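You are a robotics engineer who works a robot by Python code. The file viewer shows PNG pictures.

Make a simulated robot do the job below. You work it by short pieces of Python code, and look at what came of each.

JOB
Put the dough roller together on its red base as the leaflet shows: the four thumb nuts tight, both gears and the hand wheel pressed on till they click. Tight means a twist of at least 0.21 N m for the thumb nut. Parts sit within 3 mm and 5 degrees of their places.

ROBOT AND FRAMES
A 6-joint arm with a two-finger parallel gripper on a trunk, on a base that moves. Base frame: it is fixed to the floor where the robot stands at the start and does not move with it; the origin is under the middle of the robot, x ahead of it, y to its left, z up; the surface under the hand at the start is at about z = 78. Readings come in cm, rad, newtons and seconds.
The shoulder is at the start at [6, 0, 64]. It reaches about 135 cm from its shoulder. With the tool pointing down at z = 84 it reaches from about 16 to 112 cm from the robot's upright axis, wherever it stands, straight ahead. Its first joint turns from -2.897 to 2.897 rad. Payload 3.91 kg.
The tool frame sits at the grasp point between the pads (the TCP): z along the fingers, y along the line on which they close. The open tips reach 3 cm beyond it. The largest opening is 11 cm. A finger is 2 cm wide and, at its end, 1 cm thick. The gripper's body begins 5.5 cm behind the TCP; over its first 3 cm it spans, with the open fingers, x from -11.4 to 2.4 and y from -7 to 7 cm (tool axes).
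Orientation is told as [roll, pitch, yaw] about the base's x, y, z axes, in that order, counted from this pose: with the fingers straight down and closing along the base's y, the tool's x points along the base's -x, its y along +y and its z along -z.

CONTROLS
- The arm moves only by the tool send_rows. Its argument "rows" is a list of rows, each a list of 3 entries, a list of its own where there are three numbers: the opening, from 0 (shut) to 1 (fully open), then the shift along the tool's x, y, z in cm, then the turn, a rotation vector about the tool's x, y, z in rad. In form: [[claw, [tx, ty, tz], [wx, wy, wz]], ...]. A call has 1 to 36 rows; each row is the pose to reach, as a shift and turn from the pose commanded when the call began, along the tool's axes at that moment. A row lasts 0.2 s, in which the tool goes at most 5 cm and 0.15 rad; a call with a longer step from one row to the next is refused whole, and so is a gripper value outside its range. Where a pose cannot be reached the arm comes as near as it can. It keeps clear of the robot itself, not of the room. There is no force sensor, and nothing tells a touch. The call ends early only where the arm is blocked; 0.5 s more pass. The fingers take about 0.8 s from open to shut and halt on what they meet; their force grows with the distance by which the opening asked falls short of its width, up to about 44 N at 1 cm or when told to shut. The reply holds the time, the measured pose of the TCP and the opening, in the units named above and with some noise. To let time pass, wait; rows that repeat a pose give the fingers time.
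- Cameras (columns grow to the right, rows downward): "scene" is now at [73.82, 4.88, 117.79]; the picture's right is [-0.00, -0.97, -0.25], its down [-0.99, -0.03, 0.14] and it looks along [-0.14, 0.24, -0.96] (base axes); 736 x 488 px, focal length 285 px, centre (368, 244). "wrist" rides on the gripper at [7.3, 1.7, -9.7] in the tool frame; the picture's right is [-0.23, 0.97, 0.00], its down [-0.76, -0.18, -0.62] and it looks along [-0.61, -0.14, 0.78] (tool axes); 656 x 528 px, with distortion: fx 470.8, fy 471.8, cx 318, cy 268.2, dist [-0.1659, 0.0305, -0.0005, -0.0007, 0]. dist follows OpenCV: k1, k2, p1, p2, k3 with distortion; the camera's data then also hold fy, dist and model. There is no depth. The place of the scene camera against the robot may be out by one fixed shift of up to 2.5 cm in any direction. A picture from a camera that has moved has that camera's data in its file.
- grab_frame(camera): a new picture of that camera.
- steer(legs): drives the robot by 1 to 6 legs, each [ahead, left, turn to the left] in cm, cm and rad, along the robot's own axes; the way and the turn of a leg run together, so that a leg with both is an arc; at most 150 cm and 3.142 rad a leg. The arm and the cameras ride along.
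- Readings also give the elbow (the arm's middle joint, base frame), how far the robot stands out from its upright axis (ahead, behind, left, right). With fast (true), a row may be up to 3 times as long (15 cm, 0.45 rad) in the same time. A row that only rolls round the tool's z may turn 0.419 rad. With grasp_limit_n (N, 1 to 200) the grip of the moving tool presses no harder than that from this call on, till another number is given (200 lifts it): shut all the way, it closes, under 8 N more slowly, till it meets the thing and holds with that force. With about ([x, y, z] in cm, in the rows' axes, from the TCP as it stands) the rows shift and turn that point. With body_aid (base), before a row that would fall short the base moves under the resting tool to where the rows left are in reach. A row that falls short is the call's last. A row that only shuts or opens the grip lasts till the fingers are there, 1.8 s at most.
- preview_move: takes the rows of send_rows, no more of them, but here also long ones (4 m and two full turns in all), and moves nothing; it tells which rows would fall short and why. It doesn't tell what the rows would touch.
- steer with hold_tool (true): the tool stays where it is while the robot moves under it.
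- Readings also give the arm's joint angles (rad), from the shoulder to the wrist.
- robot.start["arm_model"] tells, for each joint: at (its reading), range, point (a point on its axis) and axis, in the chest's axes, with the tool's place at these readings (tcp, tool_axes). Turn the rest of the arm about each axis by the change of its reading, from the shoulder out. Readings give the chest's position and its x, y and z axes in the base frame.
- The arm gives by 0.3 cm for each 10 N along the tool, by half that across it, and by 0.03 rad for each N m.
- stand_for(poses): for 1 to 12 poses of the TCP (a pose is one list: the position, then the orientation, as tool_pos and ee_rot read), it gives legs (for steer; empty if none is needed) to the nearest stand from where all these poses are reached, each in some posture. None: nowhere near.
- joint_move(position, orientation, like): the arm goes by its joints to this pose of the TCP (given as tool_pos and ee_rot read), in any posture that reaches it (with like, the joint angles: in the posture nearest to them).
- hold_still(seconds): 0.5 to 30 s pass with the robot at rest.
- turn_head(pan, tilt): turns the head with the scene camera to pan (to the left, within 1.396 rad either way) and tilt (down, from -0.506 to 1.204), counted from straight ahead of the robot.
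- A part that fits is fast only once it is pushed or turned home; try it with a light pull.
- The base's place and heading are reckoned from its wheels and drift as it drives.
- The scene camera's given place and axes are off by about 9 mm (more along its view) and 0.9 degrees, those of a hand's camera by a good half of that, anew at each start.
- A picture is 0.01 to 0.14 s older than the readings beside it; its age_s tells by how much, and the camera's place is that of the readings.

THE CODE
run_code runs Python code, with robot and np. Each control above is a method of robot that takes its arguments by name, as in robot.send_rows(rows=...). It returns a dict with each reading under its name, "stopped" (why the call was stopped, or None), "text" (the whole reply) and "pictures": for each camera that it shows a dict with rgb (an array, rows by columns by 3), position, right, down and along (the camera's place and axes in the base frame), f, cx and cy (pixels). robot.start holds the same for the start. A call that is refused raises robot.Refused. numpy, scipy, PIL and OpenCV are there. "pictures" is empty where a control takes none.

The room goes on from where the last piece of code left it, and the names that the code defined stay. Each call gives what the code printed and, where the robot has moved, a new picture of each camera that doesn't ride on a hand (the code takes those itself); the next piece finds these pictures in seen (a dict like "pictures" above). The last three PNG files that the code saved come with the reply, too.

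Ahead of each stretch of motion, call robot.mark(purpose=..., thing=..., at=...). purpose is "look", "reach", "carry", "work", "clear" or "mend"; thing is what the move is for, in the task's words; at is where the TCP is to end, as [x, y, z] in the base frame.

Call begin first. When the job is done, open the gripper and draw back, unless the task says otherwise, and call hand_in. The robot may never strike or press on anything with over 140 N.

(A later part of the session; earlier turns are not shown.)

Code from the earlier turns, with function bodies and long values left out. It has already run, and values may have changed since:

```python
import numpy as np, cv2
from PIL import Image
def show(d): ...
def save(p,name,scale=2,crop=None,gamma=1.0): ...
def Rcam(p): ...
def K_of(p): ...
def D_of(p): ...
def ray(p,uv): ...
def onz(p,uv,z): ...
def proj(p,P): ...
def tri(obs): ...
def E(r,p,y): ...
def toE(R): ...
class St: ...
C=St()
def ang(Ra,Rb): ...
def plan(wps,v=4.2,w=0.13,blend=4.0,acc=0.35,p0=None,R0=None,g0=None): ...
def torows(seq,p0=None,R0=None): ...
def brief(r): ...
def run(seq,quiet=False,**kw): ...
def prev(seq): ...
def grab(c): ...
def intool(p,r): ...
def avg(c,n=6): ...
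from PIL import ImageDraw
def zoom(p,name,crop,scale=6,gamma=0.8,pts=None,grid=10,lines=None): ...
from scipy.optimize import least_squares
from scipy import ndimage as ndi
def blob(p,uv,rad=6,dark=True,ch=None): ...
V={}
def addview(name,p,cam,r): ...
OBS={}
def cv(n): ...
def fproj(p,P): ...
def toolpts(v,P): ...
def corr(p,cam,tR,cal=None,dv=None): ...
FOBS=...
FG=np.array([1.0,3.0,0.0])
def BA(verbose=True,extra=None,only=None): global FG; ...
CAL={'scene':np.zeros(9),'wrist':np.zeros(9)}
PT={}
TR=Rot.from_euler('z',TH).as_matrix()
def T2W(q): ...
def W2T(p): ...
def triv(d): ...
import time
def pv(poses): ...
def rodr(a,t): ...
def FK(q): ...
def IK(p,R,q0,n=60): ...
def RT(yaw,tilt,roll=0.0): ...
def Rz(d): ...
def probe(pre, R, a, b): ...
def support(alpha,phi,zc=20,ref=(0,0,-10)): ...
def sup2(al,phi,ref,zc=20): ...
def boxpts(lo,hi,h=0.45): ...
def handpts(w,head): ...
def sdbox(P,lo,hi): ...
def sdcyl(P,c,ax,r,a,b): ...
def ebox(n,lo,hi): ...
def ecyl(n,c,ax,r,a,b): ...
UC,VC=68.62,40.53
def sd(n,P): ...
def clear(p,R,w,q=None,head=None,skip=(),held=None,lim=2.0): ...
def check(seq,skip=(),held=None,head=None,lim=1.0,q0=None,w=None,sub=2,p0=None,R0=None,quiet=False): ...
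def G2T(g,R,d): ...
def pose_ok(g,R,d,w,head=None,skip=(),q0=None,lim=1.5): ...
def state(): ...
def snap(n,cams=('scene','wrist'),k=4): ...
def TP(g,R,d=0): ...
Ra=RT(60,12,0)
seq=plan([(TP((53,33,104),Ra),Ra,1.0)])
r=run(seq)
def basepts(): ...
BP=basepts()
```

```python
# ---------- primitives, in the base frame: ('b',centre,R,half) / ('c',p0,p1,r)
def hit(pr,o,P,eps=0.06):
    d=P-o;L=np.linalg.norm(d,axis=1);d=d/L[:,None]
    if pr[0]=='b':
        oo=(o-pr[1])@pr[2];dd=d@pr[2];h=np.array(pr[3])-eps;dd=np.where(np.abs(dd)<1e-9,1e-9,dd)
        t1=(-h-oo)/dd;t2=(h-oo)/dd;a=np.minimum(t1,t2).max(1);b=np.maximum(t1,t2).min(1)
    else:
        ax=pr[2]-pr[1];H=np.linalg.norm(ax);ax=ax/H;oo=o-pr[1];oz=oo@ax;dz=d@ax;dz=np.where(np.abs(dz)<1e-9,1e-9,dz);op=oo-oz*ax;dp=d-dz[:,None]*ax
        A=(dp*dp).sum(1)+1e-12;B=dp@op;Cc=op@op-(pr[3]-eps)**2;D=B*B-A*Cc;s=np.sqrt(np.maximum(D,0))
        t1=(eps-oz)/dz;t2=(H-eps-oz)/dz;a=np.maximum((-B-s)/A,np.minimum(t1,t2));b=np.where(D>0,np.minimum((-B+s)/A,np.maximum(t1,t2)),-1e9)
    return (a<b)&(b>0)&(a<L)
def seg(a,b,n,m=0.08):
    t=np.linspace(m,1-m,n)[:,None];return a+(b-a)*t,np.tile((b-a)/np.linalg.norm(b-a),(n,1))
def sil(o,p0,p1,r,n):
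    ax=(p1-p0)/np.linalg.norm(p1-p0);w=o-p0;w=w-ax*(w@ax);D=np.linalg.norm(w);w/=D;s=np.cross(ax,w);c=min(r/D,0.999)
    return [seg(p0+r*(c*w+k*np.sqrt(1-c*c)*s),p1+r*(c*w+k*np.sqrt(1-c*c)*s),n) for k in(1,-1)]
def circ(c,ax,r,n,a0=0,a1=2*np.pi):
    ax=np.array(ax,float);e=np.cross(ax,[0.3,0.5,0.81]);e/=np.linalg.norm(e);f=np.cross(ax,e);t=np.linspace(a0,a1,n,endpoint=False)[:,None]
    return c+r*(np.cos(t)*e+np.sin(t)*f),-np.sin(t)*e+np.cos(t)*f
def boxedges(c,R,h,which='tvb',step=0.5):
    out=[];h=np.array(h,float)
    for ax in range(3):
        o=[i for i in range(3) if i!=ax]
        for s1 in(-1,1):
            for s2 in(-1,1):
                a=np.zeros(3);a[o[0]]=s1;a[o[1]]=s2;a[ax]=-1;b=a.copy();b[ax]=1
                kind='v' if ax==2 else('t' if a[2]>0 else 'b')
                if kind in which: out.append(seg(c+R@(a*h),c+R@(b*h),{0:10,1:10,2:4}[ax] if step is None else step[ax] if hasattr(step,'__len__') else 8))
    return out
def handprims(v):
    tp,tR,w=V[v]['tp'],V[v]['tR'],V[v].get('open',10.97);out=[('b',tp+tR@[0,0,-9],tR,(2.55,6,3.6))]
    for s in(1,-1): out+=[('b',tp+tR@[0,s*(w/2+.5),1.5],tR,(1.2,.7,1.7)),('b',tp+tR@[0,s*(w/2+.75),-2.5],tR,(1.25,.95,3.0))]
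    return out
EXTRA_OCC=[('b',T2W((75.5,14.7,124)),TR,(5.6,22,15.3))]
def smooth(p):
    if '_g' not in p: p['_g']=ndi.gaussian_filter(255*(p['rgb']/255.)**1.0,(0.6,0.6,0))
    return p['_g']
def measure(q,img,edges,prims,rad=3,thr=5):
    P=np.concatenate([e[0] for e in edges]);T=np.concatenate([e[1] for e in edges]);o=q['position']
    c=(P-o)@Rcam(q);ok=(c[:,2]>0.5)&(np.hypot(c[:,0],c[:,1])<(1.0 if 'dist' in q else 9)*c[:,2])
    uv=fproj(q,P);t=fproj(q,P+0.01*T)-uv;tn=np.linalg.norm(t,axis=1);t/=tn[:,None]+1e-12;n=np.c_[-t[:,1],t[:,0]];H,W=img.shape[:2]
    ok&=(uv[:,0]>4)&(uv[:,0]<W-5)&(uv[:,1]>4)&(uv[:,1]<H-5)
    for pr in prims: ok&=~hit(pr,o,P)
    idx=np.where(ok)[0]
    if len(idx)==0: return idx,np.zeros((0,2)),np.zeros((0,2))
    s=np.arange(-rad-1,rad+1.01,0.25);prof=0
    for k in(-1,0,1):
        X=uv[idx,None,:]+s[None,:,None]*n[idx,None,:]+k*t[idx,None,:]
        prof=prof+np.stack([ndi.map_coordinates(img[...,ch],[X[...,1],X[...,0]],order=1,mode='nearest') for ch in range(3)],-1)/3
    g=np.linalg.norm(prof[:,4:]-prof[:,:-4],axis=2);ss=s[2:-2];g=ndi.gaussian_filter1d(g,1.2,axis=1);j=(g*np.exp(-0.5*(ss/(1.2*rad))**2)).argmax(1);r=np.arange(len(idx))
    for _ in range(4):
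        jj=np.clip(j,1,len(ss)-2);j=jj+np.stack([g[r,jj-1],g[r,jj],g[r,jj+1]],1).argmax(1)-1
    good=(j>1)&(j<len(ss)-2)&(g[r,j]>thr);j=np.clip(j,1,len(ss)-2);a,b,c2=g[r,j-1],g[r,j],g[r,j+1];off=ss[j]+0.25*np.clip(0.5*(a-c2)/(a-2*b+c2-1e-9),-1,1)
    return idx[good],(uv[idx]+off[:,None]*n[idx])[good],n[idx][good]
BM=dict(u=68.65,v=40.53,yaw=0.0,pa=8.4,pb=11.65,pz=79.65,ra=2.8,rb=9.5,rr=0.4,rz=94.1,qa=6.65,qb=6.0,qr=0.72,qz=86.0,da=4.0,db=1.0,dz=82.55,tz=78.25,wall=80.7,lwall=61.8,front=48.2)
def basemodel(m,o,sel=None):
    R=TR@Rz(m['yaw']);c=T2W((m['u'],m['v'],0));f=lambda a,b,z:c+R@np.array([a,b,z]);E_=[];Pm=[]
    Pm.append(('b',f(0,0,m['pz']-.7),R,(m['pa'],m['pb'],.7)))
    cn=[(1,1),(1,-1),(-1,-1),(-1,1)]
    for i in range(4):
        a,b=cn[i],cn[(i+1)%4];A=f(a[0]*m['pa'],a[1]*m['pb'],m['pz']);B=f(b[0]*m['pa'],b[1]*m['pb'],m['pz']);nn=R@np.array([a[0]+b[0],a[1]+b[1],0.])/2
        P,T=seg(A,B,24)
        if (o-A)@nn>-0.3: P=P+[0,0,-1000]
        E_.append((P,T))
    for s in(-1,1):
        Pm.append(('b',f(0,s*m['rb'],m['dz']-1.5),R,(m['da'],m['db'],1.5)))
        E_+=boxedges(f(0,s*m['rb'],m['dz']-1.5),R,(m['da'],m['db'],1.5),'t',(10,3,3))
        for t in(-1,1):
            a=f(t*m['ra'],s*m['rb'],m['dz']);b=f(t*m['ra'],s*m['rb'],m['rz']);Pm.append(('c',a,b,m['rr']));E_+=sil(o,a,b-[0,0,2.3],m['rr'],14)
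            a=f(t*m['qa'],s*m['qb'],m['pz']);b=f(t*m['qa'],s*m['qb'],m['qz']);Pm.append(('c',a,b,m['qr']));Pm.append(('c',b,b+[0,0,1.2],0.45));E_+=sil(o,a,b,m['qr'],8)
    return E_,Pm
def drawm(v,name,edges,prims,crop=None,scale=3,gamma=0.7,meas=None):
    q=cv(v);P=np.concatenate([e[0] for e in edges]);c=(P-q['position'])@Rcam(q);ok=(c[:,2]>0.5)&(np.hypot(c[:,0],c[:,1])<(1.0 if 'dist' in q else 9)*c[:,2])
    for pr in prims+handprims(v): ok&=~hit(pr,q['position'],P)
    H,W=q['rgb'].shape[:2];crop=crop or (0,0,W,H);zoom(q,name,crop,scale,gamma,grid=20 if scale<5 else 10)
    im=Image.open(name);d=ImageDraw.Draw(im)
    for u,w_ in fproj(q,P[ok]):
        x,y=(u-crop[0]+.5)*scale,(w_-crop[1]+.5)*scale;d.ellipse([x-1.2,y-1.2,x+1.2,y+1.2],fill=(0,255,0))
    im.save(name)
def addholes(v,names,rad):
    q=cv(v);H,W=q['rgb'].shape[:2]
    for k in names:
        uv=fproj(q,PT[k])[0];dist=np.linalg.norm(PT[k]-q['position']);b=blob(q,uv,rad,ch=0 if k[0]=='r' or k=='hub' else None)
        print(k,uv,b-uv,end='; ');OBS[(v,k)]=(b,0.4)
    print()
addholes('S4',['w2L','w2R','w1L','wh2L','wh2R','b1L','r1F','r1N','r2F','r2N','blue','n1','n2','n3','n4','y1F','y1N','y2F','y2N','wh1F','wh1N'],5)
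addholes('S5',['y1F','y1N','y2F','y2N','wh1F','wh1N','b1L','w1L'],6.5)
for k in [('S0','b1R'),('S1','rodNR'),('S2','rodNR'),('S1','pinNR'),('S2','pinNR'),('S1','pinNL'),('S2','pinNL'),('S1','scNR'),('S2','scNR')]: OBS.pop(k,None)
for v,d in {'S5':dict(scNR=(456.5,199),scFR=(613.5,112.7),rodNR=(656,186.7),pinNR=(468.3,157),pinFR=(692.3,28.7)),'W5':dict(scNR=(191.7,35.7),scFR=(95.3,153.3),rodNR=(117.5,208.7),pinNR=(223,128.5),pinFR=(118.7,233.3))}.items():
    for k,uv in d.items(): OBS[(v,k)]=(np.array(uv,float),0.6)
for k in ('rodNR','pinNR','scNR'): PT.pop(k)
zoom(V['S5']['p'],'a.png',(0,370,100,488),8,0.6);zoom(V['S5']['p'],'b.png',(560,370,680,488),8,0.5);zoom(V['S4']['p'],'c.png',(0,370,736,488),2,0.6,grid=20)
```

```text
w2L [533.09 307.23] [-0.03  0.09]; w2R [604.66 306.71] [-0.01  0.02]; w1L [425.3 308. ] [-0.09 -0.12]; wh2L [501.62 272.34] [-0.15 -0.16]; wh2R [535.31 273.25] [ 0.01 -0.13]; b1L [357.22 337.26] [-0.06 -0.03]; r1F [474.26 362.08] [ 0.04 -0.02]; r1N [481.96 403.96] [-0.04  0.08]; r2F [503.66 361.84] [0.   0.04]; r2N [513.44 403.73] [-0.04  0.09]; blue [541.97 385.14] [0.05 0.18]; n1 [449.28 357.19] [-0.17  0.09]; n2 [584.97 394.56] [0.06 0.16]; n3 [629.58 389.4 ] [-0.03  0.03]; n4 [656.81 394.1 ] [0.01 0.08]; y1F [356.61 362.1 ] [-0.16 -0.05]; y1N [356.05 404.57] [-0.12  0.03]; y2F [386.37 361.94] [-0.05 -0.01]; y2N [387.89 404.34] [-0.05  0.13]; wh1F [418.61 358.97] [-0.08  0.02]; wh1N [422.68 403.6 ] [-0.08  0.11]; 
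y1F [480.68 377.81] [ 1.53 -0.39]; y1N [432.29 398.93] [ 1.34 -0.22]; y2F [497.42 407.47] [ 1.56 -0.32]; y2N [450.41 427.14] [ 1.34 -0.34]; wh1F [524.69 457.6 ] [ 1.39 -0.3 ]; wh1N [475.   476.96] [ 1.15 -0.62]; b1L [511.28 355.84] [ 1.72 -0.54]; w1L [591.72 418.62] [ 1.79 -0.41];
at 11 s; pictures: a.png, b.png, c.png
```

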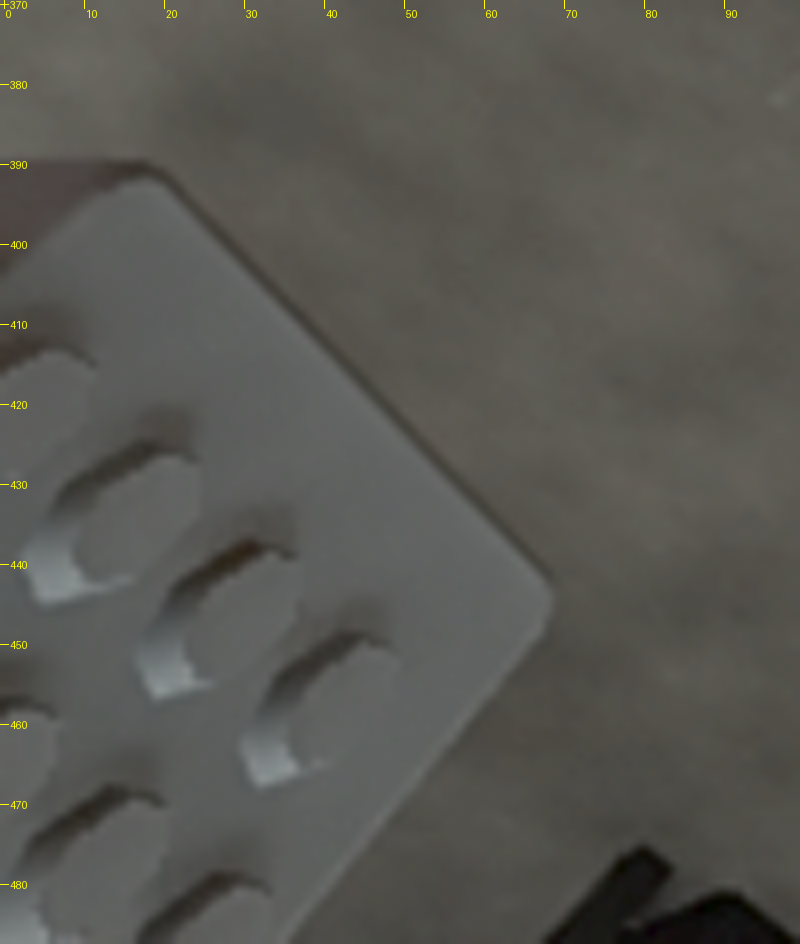

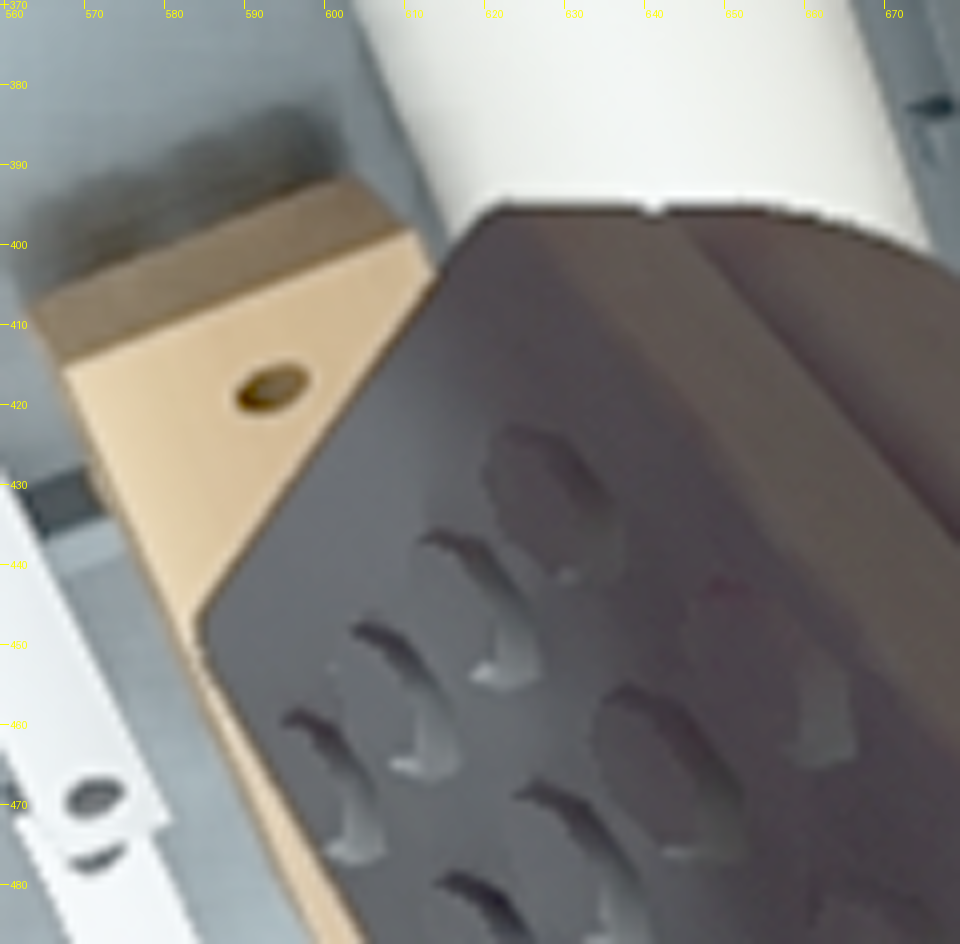

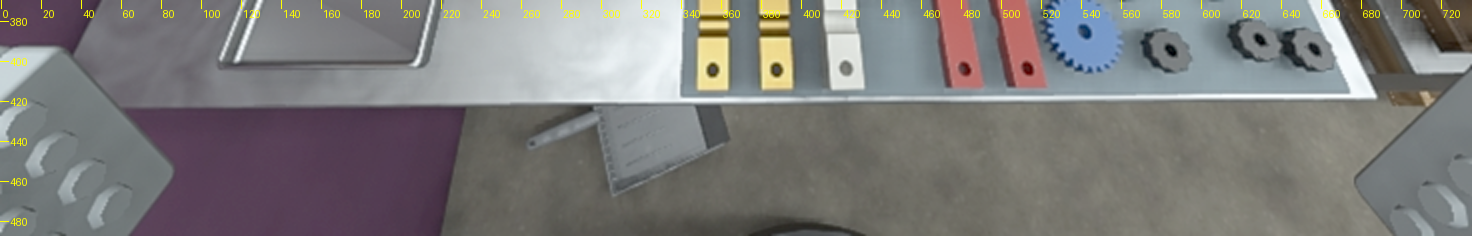

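```python
FOBS+=[('S5',(-1,1,10.97),(19,390)),('S5',(1,1,10.97),(69.5,443.5)),('S5',(-1,-1,10.97),(620.5,395)),('S5',(1,-1,10.97),(583.5,448.5)),('S4',(-1,1,10.97),(31,392.5)),('S4',(1,1,10.97),(87,455)),('S4',(1,-1,10.97),(677,460.5))]
BV=['S1','S2','S4','S5','W5']   # views used for base edges
BKEYS=['u','v','yaw','pa','pb','pz','ra','rb','rr','qa','qb','qr','da','db','dz']
VOCC={}
def rob(z,k=1.5): return np.sign(z)*np.sqrt(k*k*np.log1p((z/k)**2))
def BA2(rad=2.5,verbose=False,its=2,dvp=(.03,.0008)):
    global FG
    from collections import Counter
    from scipy.sparse import lil_matrix
    cnt=Counter(k for _,k in OBS);names=[k for k in cnt if cnt[k]>=2];ix={k:i for i,k in enumerate(names)}
    vs=sorted({v for v,k in OBS if k in ix}|set(BV));ps=sorted({v[1:] if v!='S0' else '0' for v in vs})
    byv={v:[(ix[k],o[0],o[1]) for (vv,k),o in OBS.items() if vv==v and k in ix] for v in vs}
    for it in range(its):
        M={}
        for v in BV:
            q=cv(v);e,pr=basemodel(BM,q['position']);M[v]=measure(q,smooth(V[v]['p']),e,pr+handprims(v)+EXTRA_OCC+VOCC.get(v,[]),rad if it==0 else 1.75)
        X0=np.array([PT[k] if k in PT else tri([(cv(v),o[0]) for (v,kk),o in OBS.items() if kk==k])[0] for k in names])
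        nb=len(BKEYS);o0=21+nb;o1=o0+6*len(ps)
        x0=np.concatenate([CAL['scene'],CAL['wrist'],FG,[BM[k] for k in BKEYS],np.zeros(6*len(ps)),X0.ravel()])
        def getdv(v,dv):
            d=dv[ps.index(v[1:])];return np.r_[d[:3]+np.cross(d[3:],V[v]['p']['position']-V[v]['tp']),d[3:]]
        def res(x,det=False):
            cal={'scene':x[:9],'wrist':x[9:18]};fg=x[18:21];m=dict(BM);m.update(zip(BKEYS,x[21:o0]));dv=x[o0:o1].reshape(-1,6);X=x[o1:].reshape(-1,3);out=[];D={};DE={}
            for v in vs:
                q=corr(V[v]['p'],V[v]['cam'],V[v]['tR'],cal,getdv(v,dv));o=byv[v]
                if o:
                    e=fproj(q,X[[a[0] for a in o]])-np.array([a[1] for a in o]);D[v]=e;out.append(rob((e/np.array([a[2] for a in o])[:,None]).ravel(),2))
                if v in M and len(M[v][0]):
                    P=np.concatenate([e[0] for e in basemodel(m,q['position'])[0]])[M[v][0]];e=((fproj(q,P)-M[v][1])*M[v][2]).sum(1);DE[v]=e;out.append(rob(e/0.35)*0.45)
            fe=[]
            for v,(sx,sy,op),uv in FOBS:
                q=corr(V[v]['p'],V[v]['cam'],V[v]['tR'],cal);e=fproj(q,toolpts(v,[sx*fg[0],sy*(op/2+fg[2]),fg[1]]))[0]-uv;fe.append(e);out.append(e/(2.5 if V[v]['cam']=='scene' else 0.8))
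            if det: return D,DE,fe
            out+=[x[:9]/[.5,.5,.9,.012,.012,.012,1.5,1.5,1.5],x[9:18]/[.3,.3,.5,.007,.007,.007,.001,.001,.001],(fg-[1,3,0])/[.1,.1,.1],(dv/np.repeat(dvp,3)).ravel(),(x[21:o0]-x0[21:o0])/0.5]
            return np.concatenate(out)
        s=least_squares(res,x0,x_scale='jac',max_nfev=12);x=s.x
        CAL['scene']=x[:9];CAL['wrist']=x[9:18];FG=x[18:21];BM.update(zip(BKEYS,x[21:o0]));X=x[o1:].reshape(-1,3);dv=x[o0:o1].reshape(-1,6)
        for v in vs: V[v]['dv']=getdv(v,dv)
        for k,i in ix.items(): PT[k]=X[i]
    sd_=np.sqrt(np.diag(np.linalg.inv(s.jac.T@s.jac)));D,DE,fe=res(x,True)
    for v in vs: print(v,'pts %.2f'%np.sqrt((D[v]**2).mean()) if v in D else '','edges %d med %.2f'%(len(DE[v]),np.median(np.abs(DE[v]))) if v in DE else '','dv',dv[ps.index(v[1:])][:3],np.round(dv[ps.index(v[1:])][3:]*1000,1),[(names[a[0]],np.round(e,1).tolist()) for a,e in zip(byv[v],D.get(v,[])) if np.linalg.norm(e)>2.5*a[2]])
    print('finger',FG,np.round(fe,1).tolist())
    for c,o in(('scene',0),('wrist',9)): print(c,np.round(CAL[c],4).tolist(),'\n  sd',np.round(sd_[o:o+9],4).tolist())
    print({k:(round(float(BM[k]),3),round(float(sd_[21+i]),3)) for i,k in enumerate(BKEYS)})
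    if verbose:
        for k in names: print(k,W2T(PT[k]),end='; ')
t=time.time();BA(False);BA2(verbose=True);print(time.time()-t)
for v,n in(('S5','a.png'),('W5','b.png')): drawm(v,n,*basemodel(BM,cv(v)['position']),crop=(330,0,736,240) if v=='S5' else (50,0,410,360),scale=4)
```

```text
S0 rms 0.09 dv [-0.   -0.01 -0.  ] [-0.1 -0.   0.1] []
S1 rms 0.06 dv [0.02 0.01 0.01] [ 0.1 -0.3 -0.1] []
S2 rms 0.10 dv [-0.   -0.01 -0.  ] [-0.1  0.1 -0.1] []
S4 rms 0.04 dv [-0.   -0.01 -0.01] [-0.1  0.1 -0. ] []
S5 rms 0.09 dv [-0.03 -0.01 -0.03] [-0.1  0.3 -0.2] []
W0 rms 0.13 dv [-0.01  0.02  0.  ] [0.4 0.2 0. ] []
W5 rms 0.23 dv [0.02 0.   0.03] [ 0.2 -0.5 -0.1] []
finger [0.96 2.95 0.07] [[0.5, -0.2], [-0.4, -0.1], [-0.3, 0.6], [0.1, -0.6], [-1.2, -1.0], [-0.5, 0.8], [0.7, 0.9], [1.2, 1.9], [3.3, 0.3], [5.1, 1.3], [1.3, -1.7], [-0.2, -0.4], [-5.2, -1.3], [-1.4, -0.7], [0.4, 0.0]]
scene [-0.0919, -0.3721, -1.1712, -0.0118, -0.0067, -0.0031, 1.2418, 0.2761, -1.0685] 
  sd [0.0481, 0.0591, 0.0789, 0.0023, 0.0014, 0.0015, 0.0367, 0.0489, 0.0513]
wrist [-0.3867, 0.3927, -0.7862, -0.0017, -0.0013, 0.0031, 0.0, 0.0, 0.0] 
  sd [0.0537, 0.0617, 0.1331, 0.0032, 0.0028, 0.0019, 0.001, 0.001, 0.001]
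S0 pts 0.10  dv [0.01 0.01 0.01] [ 0.1 -0.2  0.3] []
S1 pts 0.07  dv [ 0.   -0.01  0.02] [-0.4  0.1 -0.1] []
S2 pts 0.11 edges 253 med 0.20 dv [-0.02 -0.01 -0.02] [ 0.6 -0.6 -0.2] []
S4 pts 0.07 edges 242 med 0.18 dv [ 0.01  0.02 -0.01] [ 0.1 -0.3 -0.2] []
S5 pts 0.12 edges 156 med 0.35 dv [-0.   -0.01 -0.  ] [-0.6  0.9  0. ] []
W0 pts 0.15  dv [0.01 0.01 0.01] [ 0.1 -0.2  0.3] []
W5 pts 0.55 edges 196 med 0.18 dv [-0.   -0.01 -0.  ] [-0.6  0.9  0. ] [('rodNR', [-0.6, 1.5])]
finger [0.97 2.82 0.11] [[0.8, -0.5], [-0.2, -0.4], [-0.2, 0.8], [0.1, -0.5], [-1.1, -1.2], [-0.9, 0.9], [-0.2, 0.9], [0.2, 2.3], [4.4, -0.8], [5.7, 0.9], [3.3, -1.3], [1.4, 0.3], [-4.0, -2.2], [-1.0, -1.1], [0.4, 1.0]]
scene [-0.1216, -0.3299, -1.3301, -0.0085, -0.0067, -0.0054, 1.2356, 0.2598, -1.0662] 
  sd [0.0291, 0.0313, 0.045, 0.0007, 0.0007, 0.0009, 0.0266, 0.0252, 0.0392]
wrist [-0.4272, 0.4438, -1.0185, -0.0049, 0.0006, 0.0027, 0.0001, 0.0, 0.0] 
  sd [0.0302, 0.041, 0.0479, 0.0013, 0.0014, 0.0011, 0.001, 0.001, 0.001]
{'u': (68.535, 0.056), 'v': (40.542, 0.047), 'yaw': (0.091, 0.075), 'pa': (8.564, 0.06), 'pb': (11.568, 0.047), 'pz': (79.444, 0.102), 'ra': (2.804, 0.01), 'rb': (9.521, 0.022), 'rr': (0.396, 0.004), 'qa': (6.63, 0.019), 'qb': (6.015, 0.019), 'qr': (0.78, 0.009), 'da': (4.02, 0.02), 'db': (1.083, 0.01), 'dz': (82.465, 0.067)}
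w2L [ 64.37 -16.87  80.77]; w2R [ 64.39 -28.89  80.78]; w1R [ 64.25 -10.64  80.03]; wh2L [ 69.42 -11.58  83.88]; wh2R [ 69.22 -17.18  83.88]; b2L [59.45 -8.93 79.5 ]; r2F [55.85 -9.88 80.6 ]; r2N [50.24 -9.9  80.59]; blue [ 52.64 -14.92  80.25]; n2 [ 51.36 -20.62  80.52]; n3 [ 52.01 -27.39  80.52]; n4 [ 51.38 -31.04  80.53]; hub [ 74.3  -25.83  80.55]; wh1N [50.21  3.62 83.79]; w1L [64.24  1.33 81.08]; b1L [59.72 12.67 80.29]; b1R [59.74 -6.37 80.3 ]; r1F [55.84 -5.38 80.6 ]; r1N [50.23 -5.39 80.58]; n1 [56.56 -1.65 80.55]; y1F [55.82 12.66 81.29]; y1N [50.21 12.64 81.28]; y2F [55.82  8.15 81.29]; y2N [50.22  8.14 81.29]; wh1F [55.82  3.64 83.79]; b2R [ 58.73 -27.86  81.16]; stub [ 77.08 -14.35  82.35]; scNR [61.53 30.54 80.1 ]; scFR [75.63 30.56 80.  ]; rodNR [65.72 31.02 94.33]; pinNR [61.86 34.5  87.3 ]; pinFR [75.23 34.54 87.17]; 97.67164540290833
at 11 s; pictures: a.png, b.png
```

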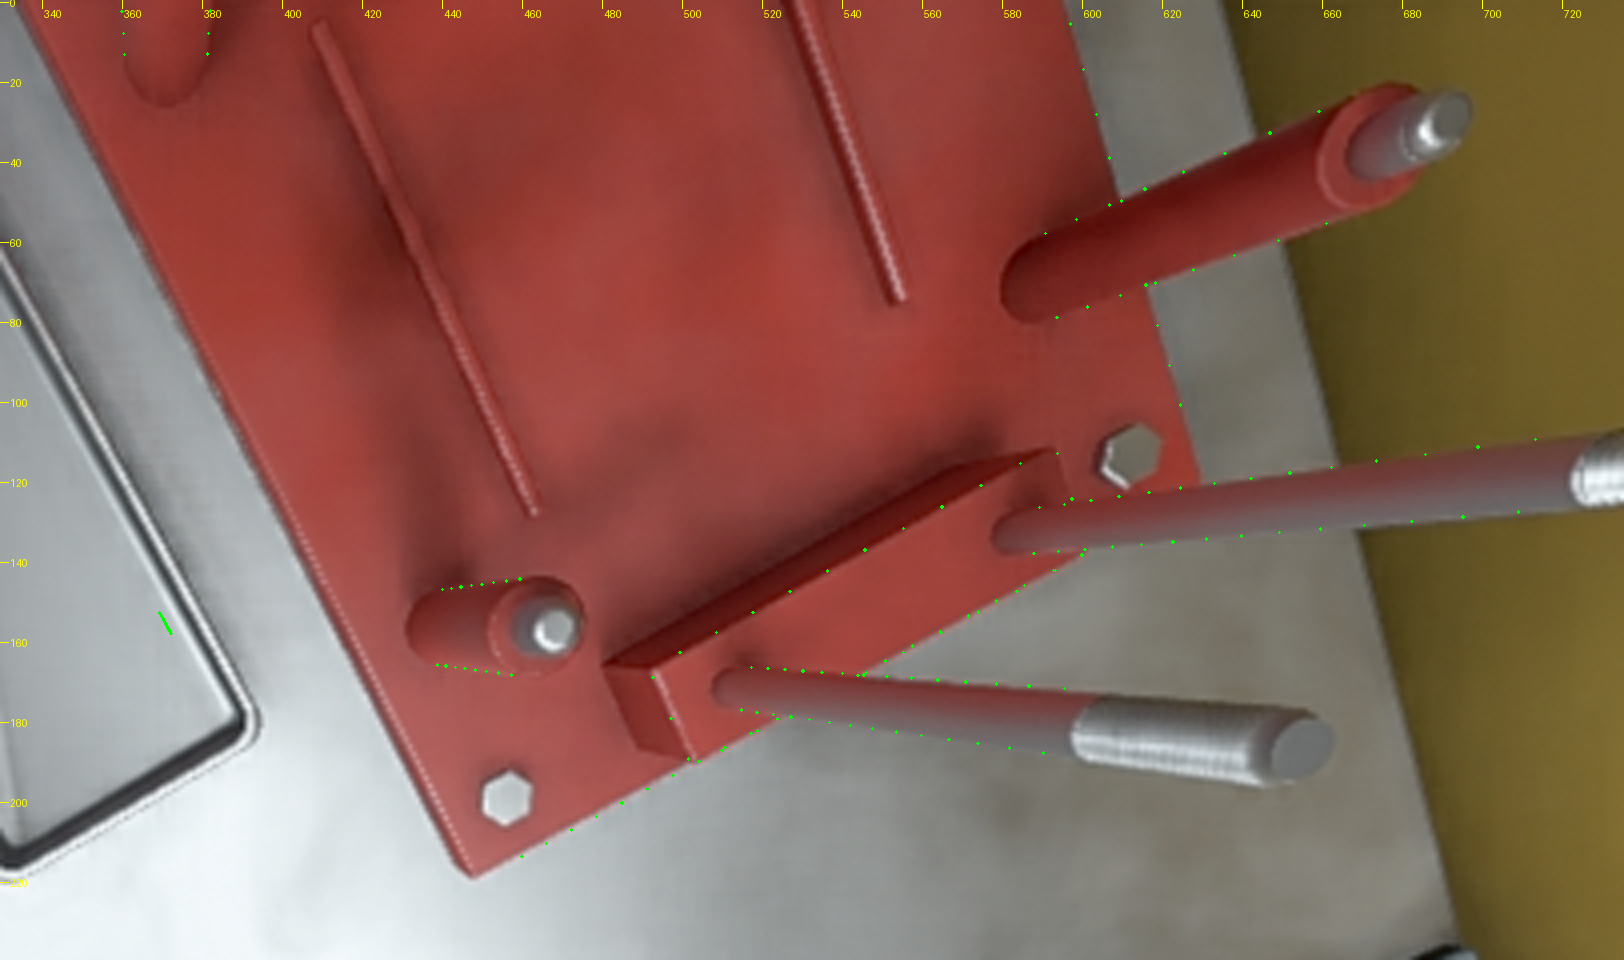

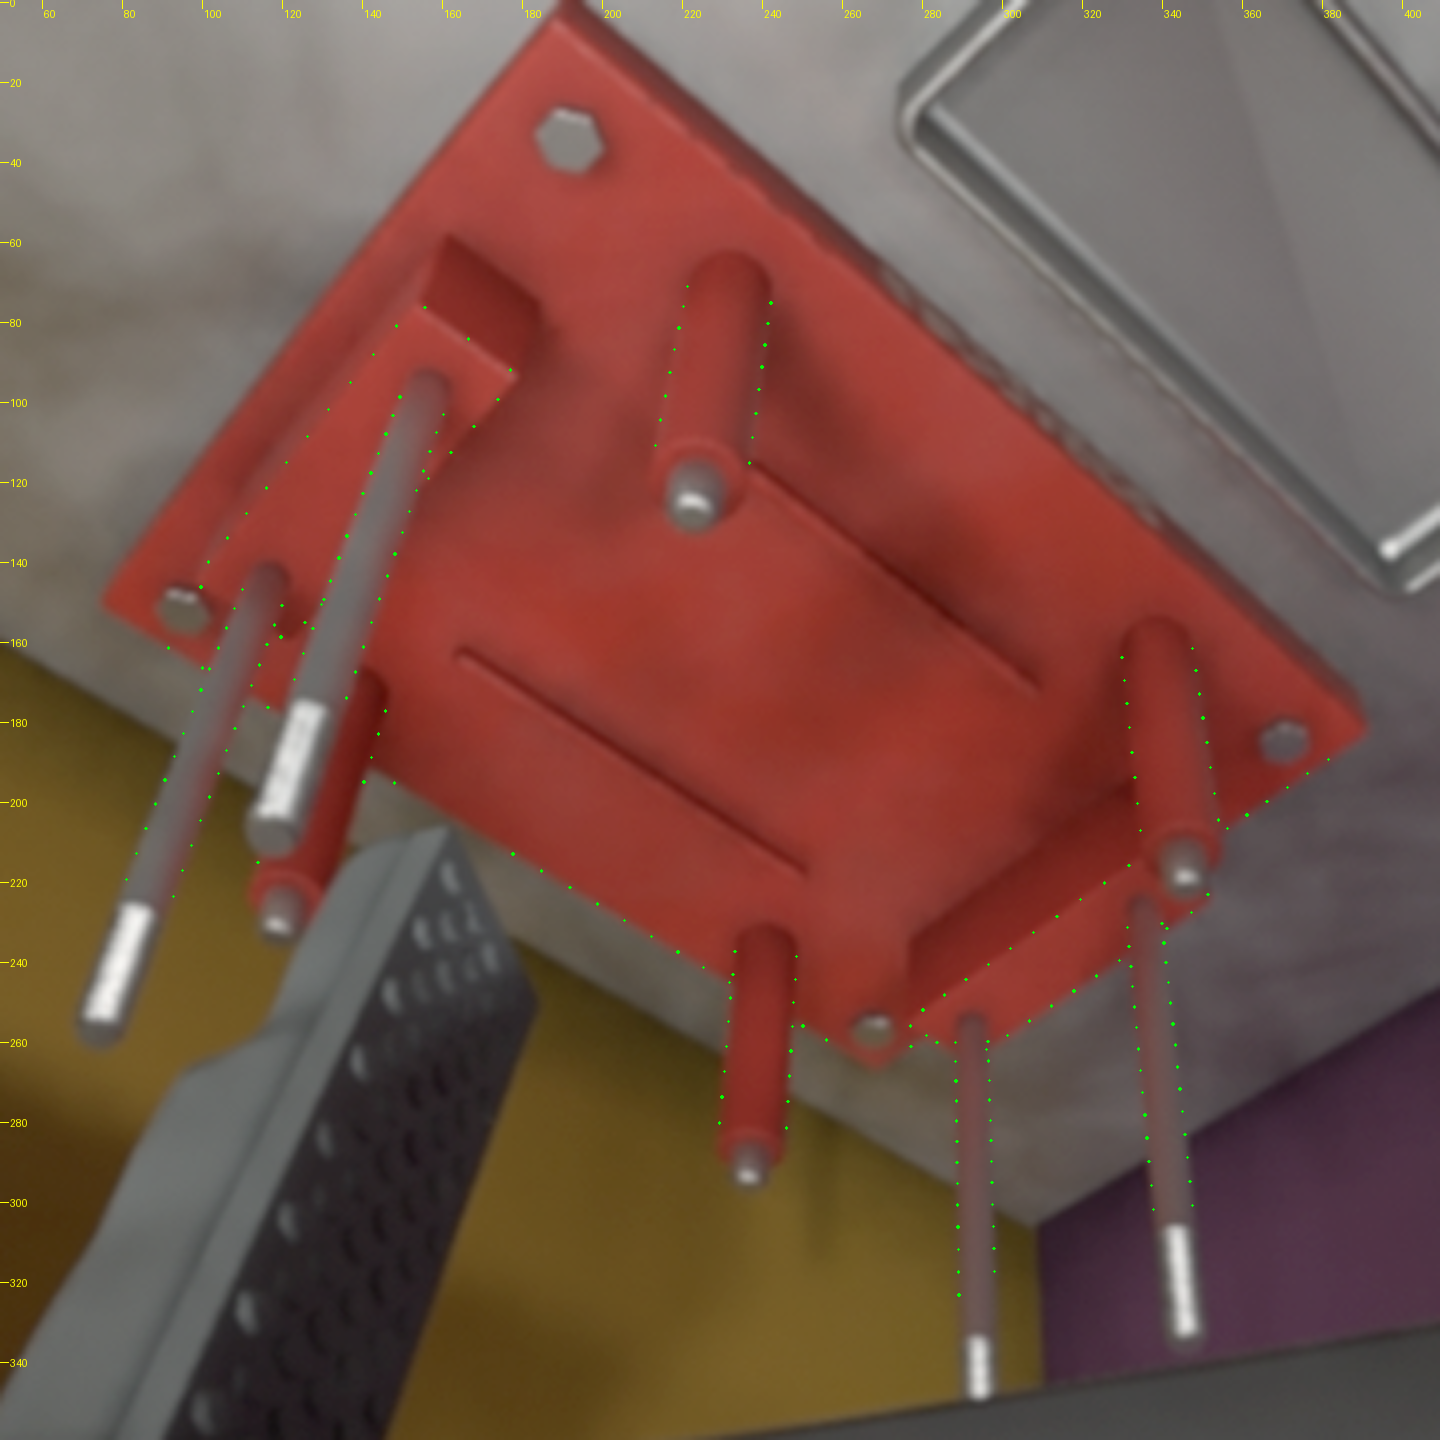

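```python
def fit(model,m,keys,views,rads=(4,2.5,1.75),prior=None,occ=None,show=True,sig=0.4):
    m=dict(m)
    for rad in rads:
        M={};Q={v:cv(v) for v in views}
        for v in views:
            e,pr=model(m,Q[v]['position'],v);M[v]=measure(Q[v],smooth(V[v]['p']),e,pr+handprims(v)+EXTRA_OCC+(occ or []),rad)
        x0=np.array([m[k] for k in keys],float)
        def res(x,det=False):
            mm=dict(m);mm.update(zip(keys,x));out=[]
            for v in views:
                P=np.concatenate([e[0] for e in model(mm,Q[v]['position'],v)[0]])[M[v][0]]
                out.append(((fproj(Q[v],P)-M[v][1])*M[v][2]).sum(1) if len(P) else np.zeros(0))
            if det: return out
            return np.r_[rob(np.concatenate(out)/(sig*max(1,rad/2)))*0.5,(x-x0)/1.0,[(mm[k]-a)/b for k,(a,b) in (prior or {}).items()]]
        s=least_squares(res,x0,max_nfev=25);m.update(zip(keys,s.x))
    sd_=np.sqrt(np.diag(np.linalg.inv(s.jac.T@s.jac)))
    if show: print({k:(round(float(m[k]),3),round(float(a),3)) for k,a in zip(keys,sd_)},[(v,len(e),round(float(np.median(np.abs(e))),2) if len(e) else None) for v,e in zip(views,res(s.x,True))])
    return m
def traymodel(m,o,v=None):
    R=TR@Rz(m['yaw']);c=T2W((m['u'],m['v'],m['z']));E_=[]
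    for s in(-1,1):
        for a,b,k in(((s*m['a'],-m['b']+.6,0),(s*m['a'],m['b']-.6,0),20),((-m['a']+.6,s*m['b'],0),(m['a']-.6,s*m['b'],0),10)):
            A=c+R@np.array(a);B=c+R@np.array(b);nn=R@(np.array([s,0,0]) if k==20 else np.array([0,s,0]));P,T=seg(A,B,k)
            if (o-A)@nn>0: P=P-[0,0,m['z']-m['z0']]-nn*m['ins']
            E_.append((P,T))
    return E_,[]
TM=fit(traymodel,dict(u=53.9,v=42,z=79.5,z0=78.4,ins=0.0,a=3.6,b=7.5,yaw=0),['u','v','z','a','b','yaw','z0'],['S4','S5','W5','S2'])
drawm('S5','a.png',*traymodel(TM,cv('S5')['position']),crop=(220,0,420,235),scale=6)
drawm('W5','b.png',*traymodel(TM,cv('W5')['position']),crop=(260,0,480,160),scale=6)
print('rail N',triv({'S5':(463,128),'W5':(238,117)}),'rail F',triv({'S5':(555,74.5),'W5':(164,164)}),triv({'S5':(409.5,5.5),'W5':(308,172.5)}))
print('ped corners',triv({'S5':(493,167),'W5':(178.5,93.5)}),triv({'S5':(480,165.5),'W5':(184.5,75.5)}),triv({'S5':(503.5,190),'W5':(153.5,75.5)}),triv({'S5':(447.5,218.5),'W5':(188,4.5)}))
print('table corner',triv({'W5':(308.5,306),'S4':(120,236),'S2':(164,212)}))
```

```text
{'u': (53.991, 0.009), 'v': (41.889, 0.019), 'z': (79.883, 0.059), 'a': (3.311, 0.012), 'b': (7.331, 0.025), 'yaw': (0.412, 0.135), 'z0': (79.164, 0.079)} [('S4', 58, 0.11), ('S5', 60, 0.37), ('W5', 48, 0.39), ('S2', 41, 0.1)]
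rail N (array([63.21, 36.05, 83.06]), [[-5.5, 0.3], [-4.9, 2.2]]) rail F (array([72.4 , 35.61, 80.11]), [[0.3, -0.1], [0.2, -0.2]]) (array([64.67, 45.54, 79.72]), [[-0.1, -0.0], [-0.1, 0.0]])
ped corners (array([64.59, 32.06, 82.45]), [[-0.3, 0.0], [-0.3, 0.1]]) (array([64.6 , 32.09, 79.72]), [[-0.1, 0.0], [-0.1, 0.0]]) (array([64.65, 29.96, 82.39]), [[-0.2, 0.0], [-0.2, 0.1]]) (array([60.19, 29.09, 79.38]), [[0.3, 0.0], [0.4, -0.1]])
table corner (array([81.45, 63.09, 77.26]), [[0.0, 0.0], [-0.5, -0.3], [0.5, 0.3]])
at 11 s; pictures: a.png, b.png
```

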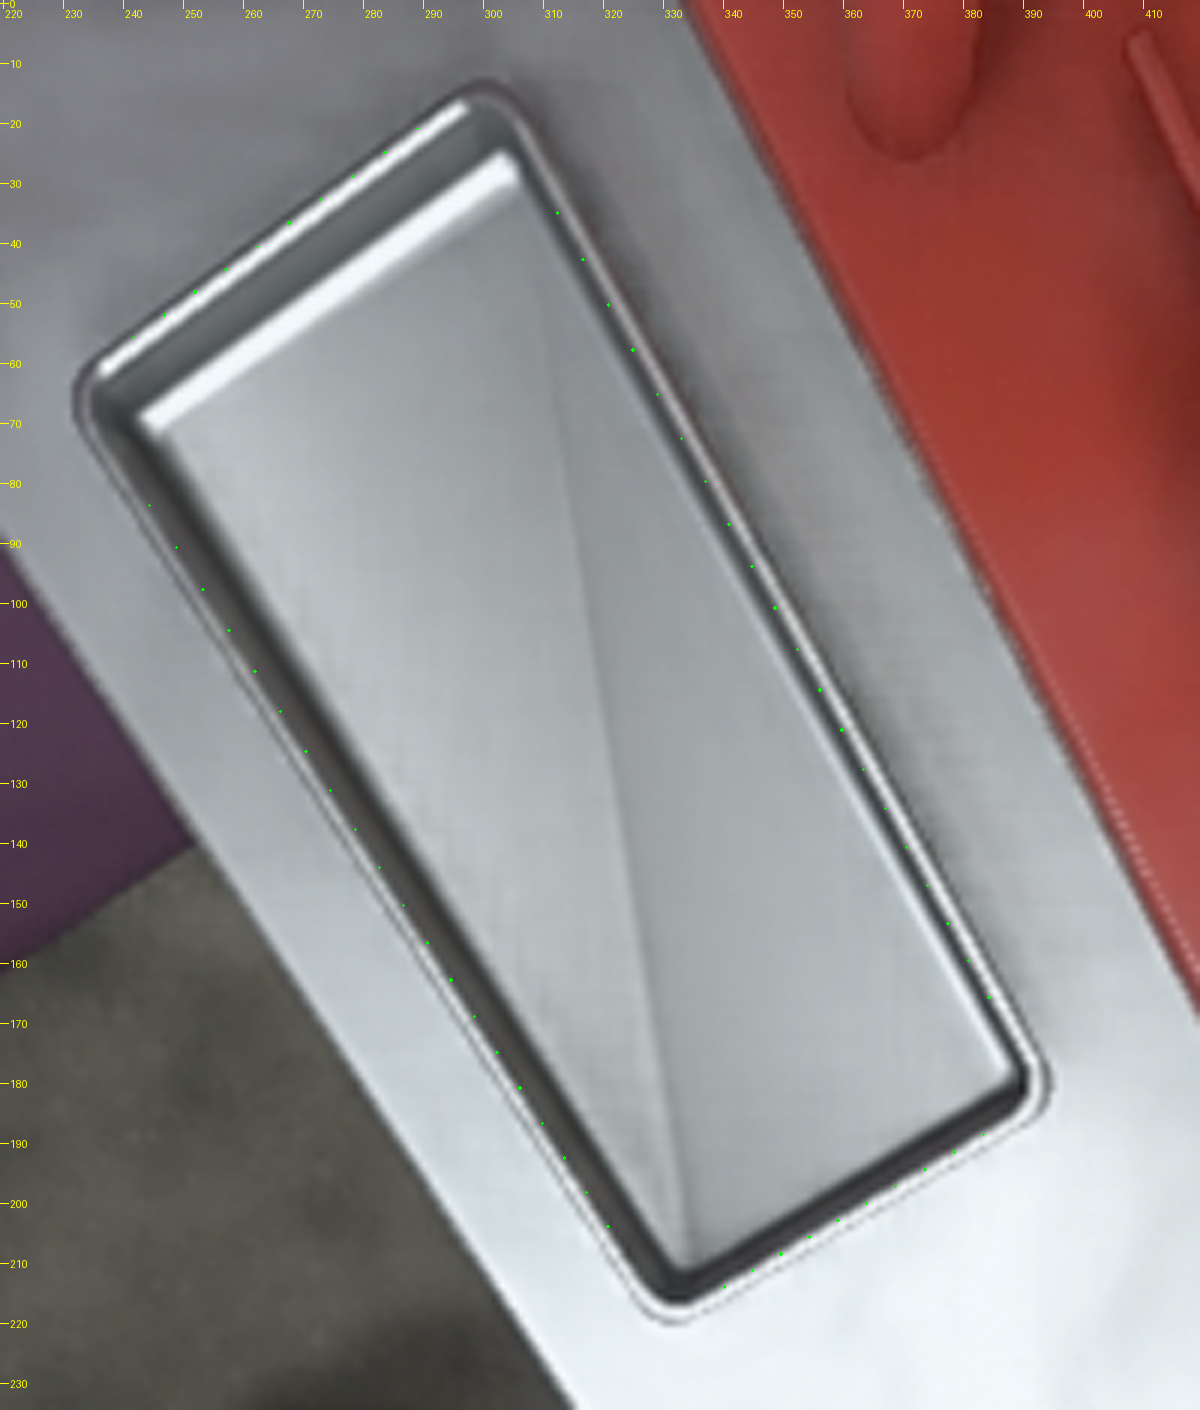

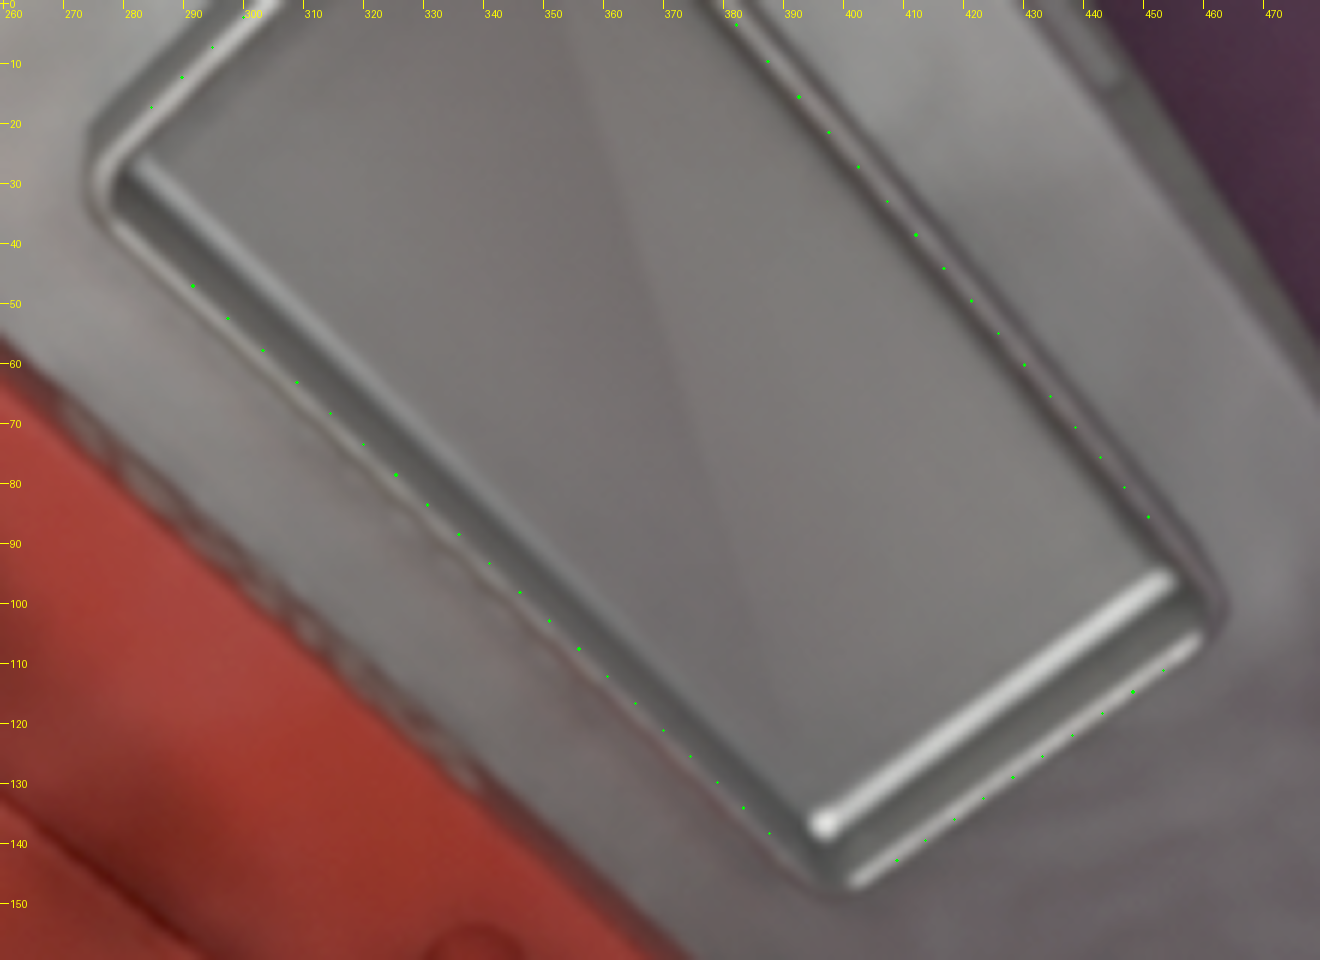

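```python
UC,VC=68.55,40.54
def setbase():
    for s,n in((-1,'R'),(1,'L')):
        ebox('ped'+n,(UC-4,VC+s*9.5-1.08,79),(UC+4,VC+s*9.5+1.08,82.5))
        for t,m in((-1,'N'),(1,'F')):
            ecyl('rod'+m+n,(UC+t*2.8,VC+s*9.5),2,0.42,82,94.3);ecyl('post'+m+n,(UC+t*6.65,VC+s*6),2,0.8,79,86.2);ecyl('pin'+m+n,(UC+t*6.65,VC+s*6),2,0.4,86,87.3)
setbase()
Rt_=RT(90.3,0,0)
seq=plan([(TP((54,36.95,85),Rt_,3),Rt_,8.6/11)])
check(seq,lim=2)
r=run(seq);print(r['stands out'])
snap(6)
drawm('S6','a.png',*traymodel(TM,cv('S6')['position']),scale=2)
drawm('W6','b.png',*traymodel(TM,cv('W6')['position']),scale=2)
```

```text
7 rows; q end [-0.83  0.06  0.    1.86 -0.    1.22 -0.91] margins [2.03 1.38 0.71 2.77 0.7  2.09] min|q5| 1.22 max dq 0.1 
  near: []
t 13.3 pos [47.36, 45.32, 88.06] rot [0.0, 0.004, 1.739] open 8.59 q [-0.834, 0.058, 0.0, 1.859, -0.002, 1.223, -0.902] stop None ["joints allow a turn about the tool's z of: [3.84, -2.094]"]
   meas-cmd [0.08 0.09 0.06] [-0.004, -0.001, -0.0]
[54.1, 30.5, 56.9, 30.5]
at 13 s; pictures: scene, a.png, b.png
```

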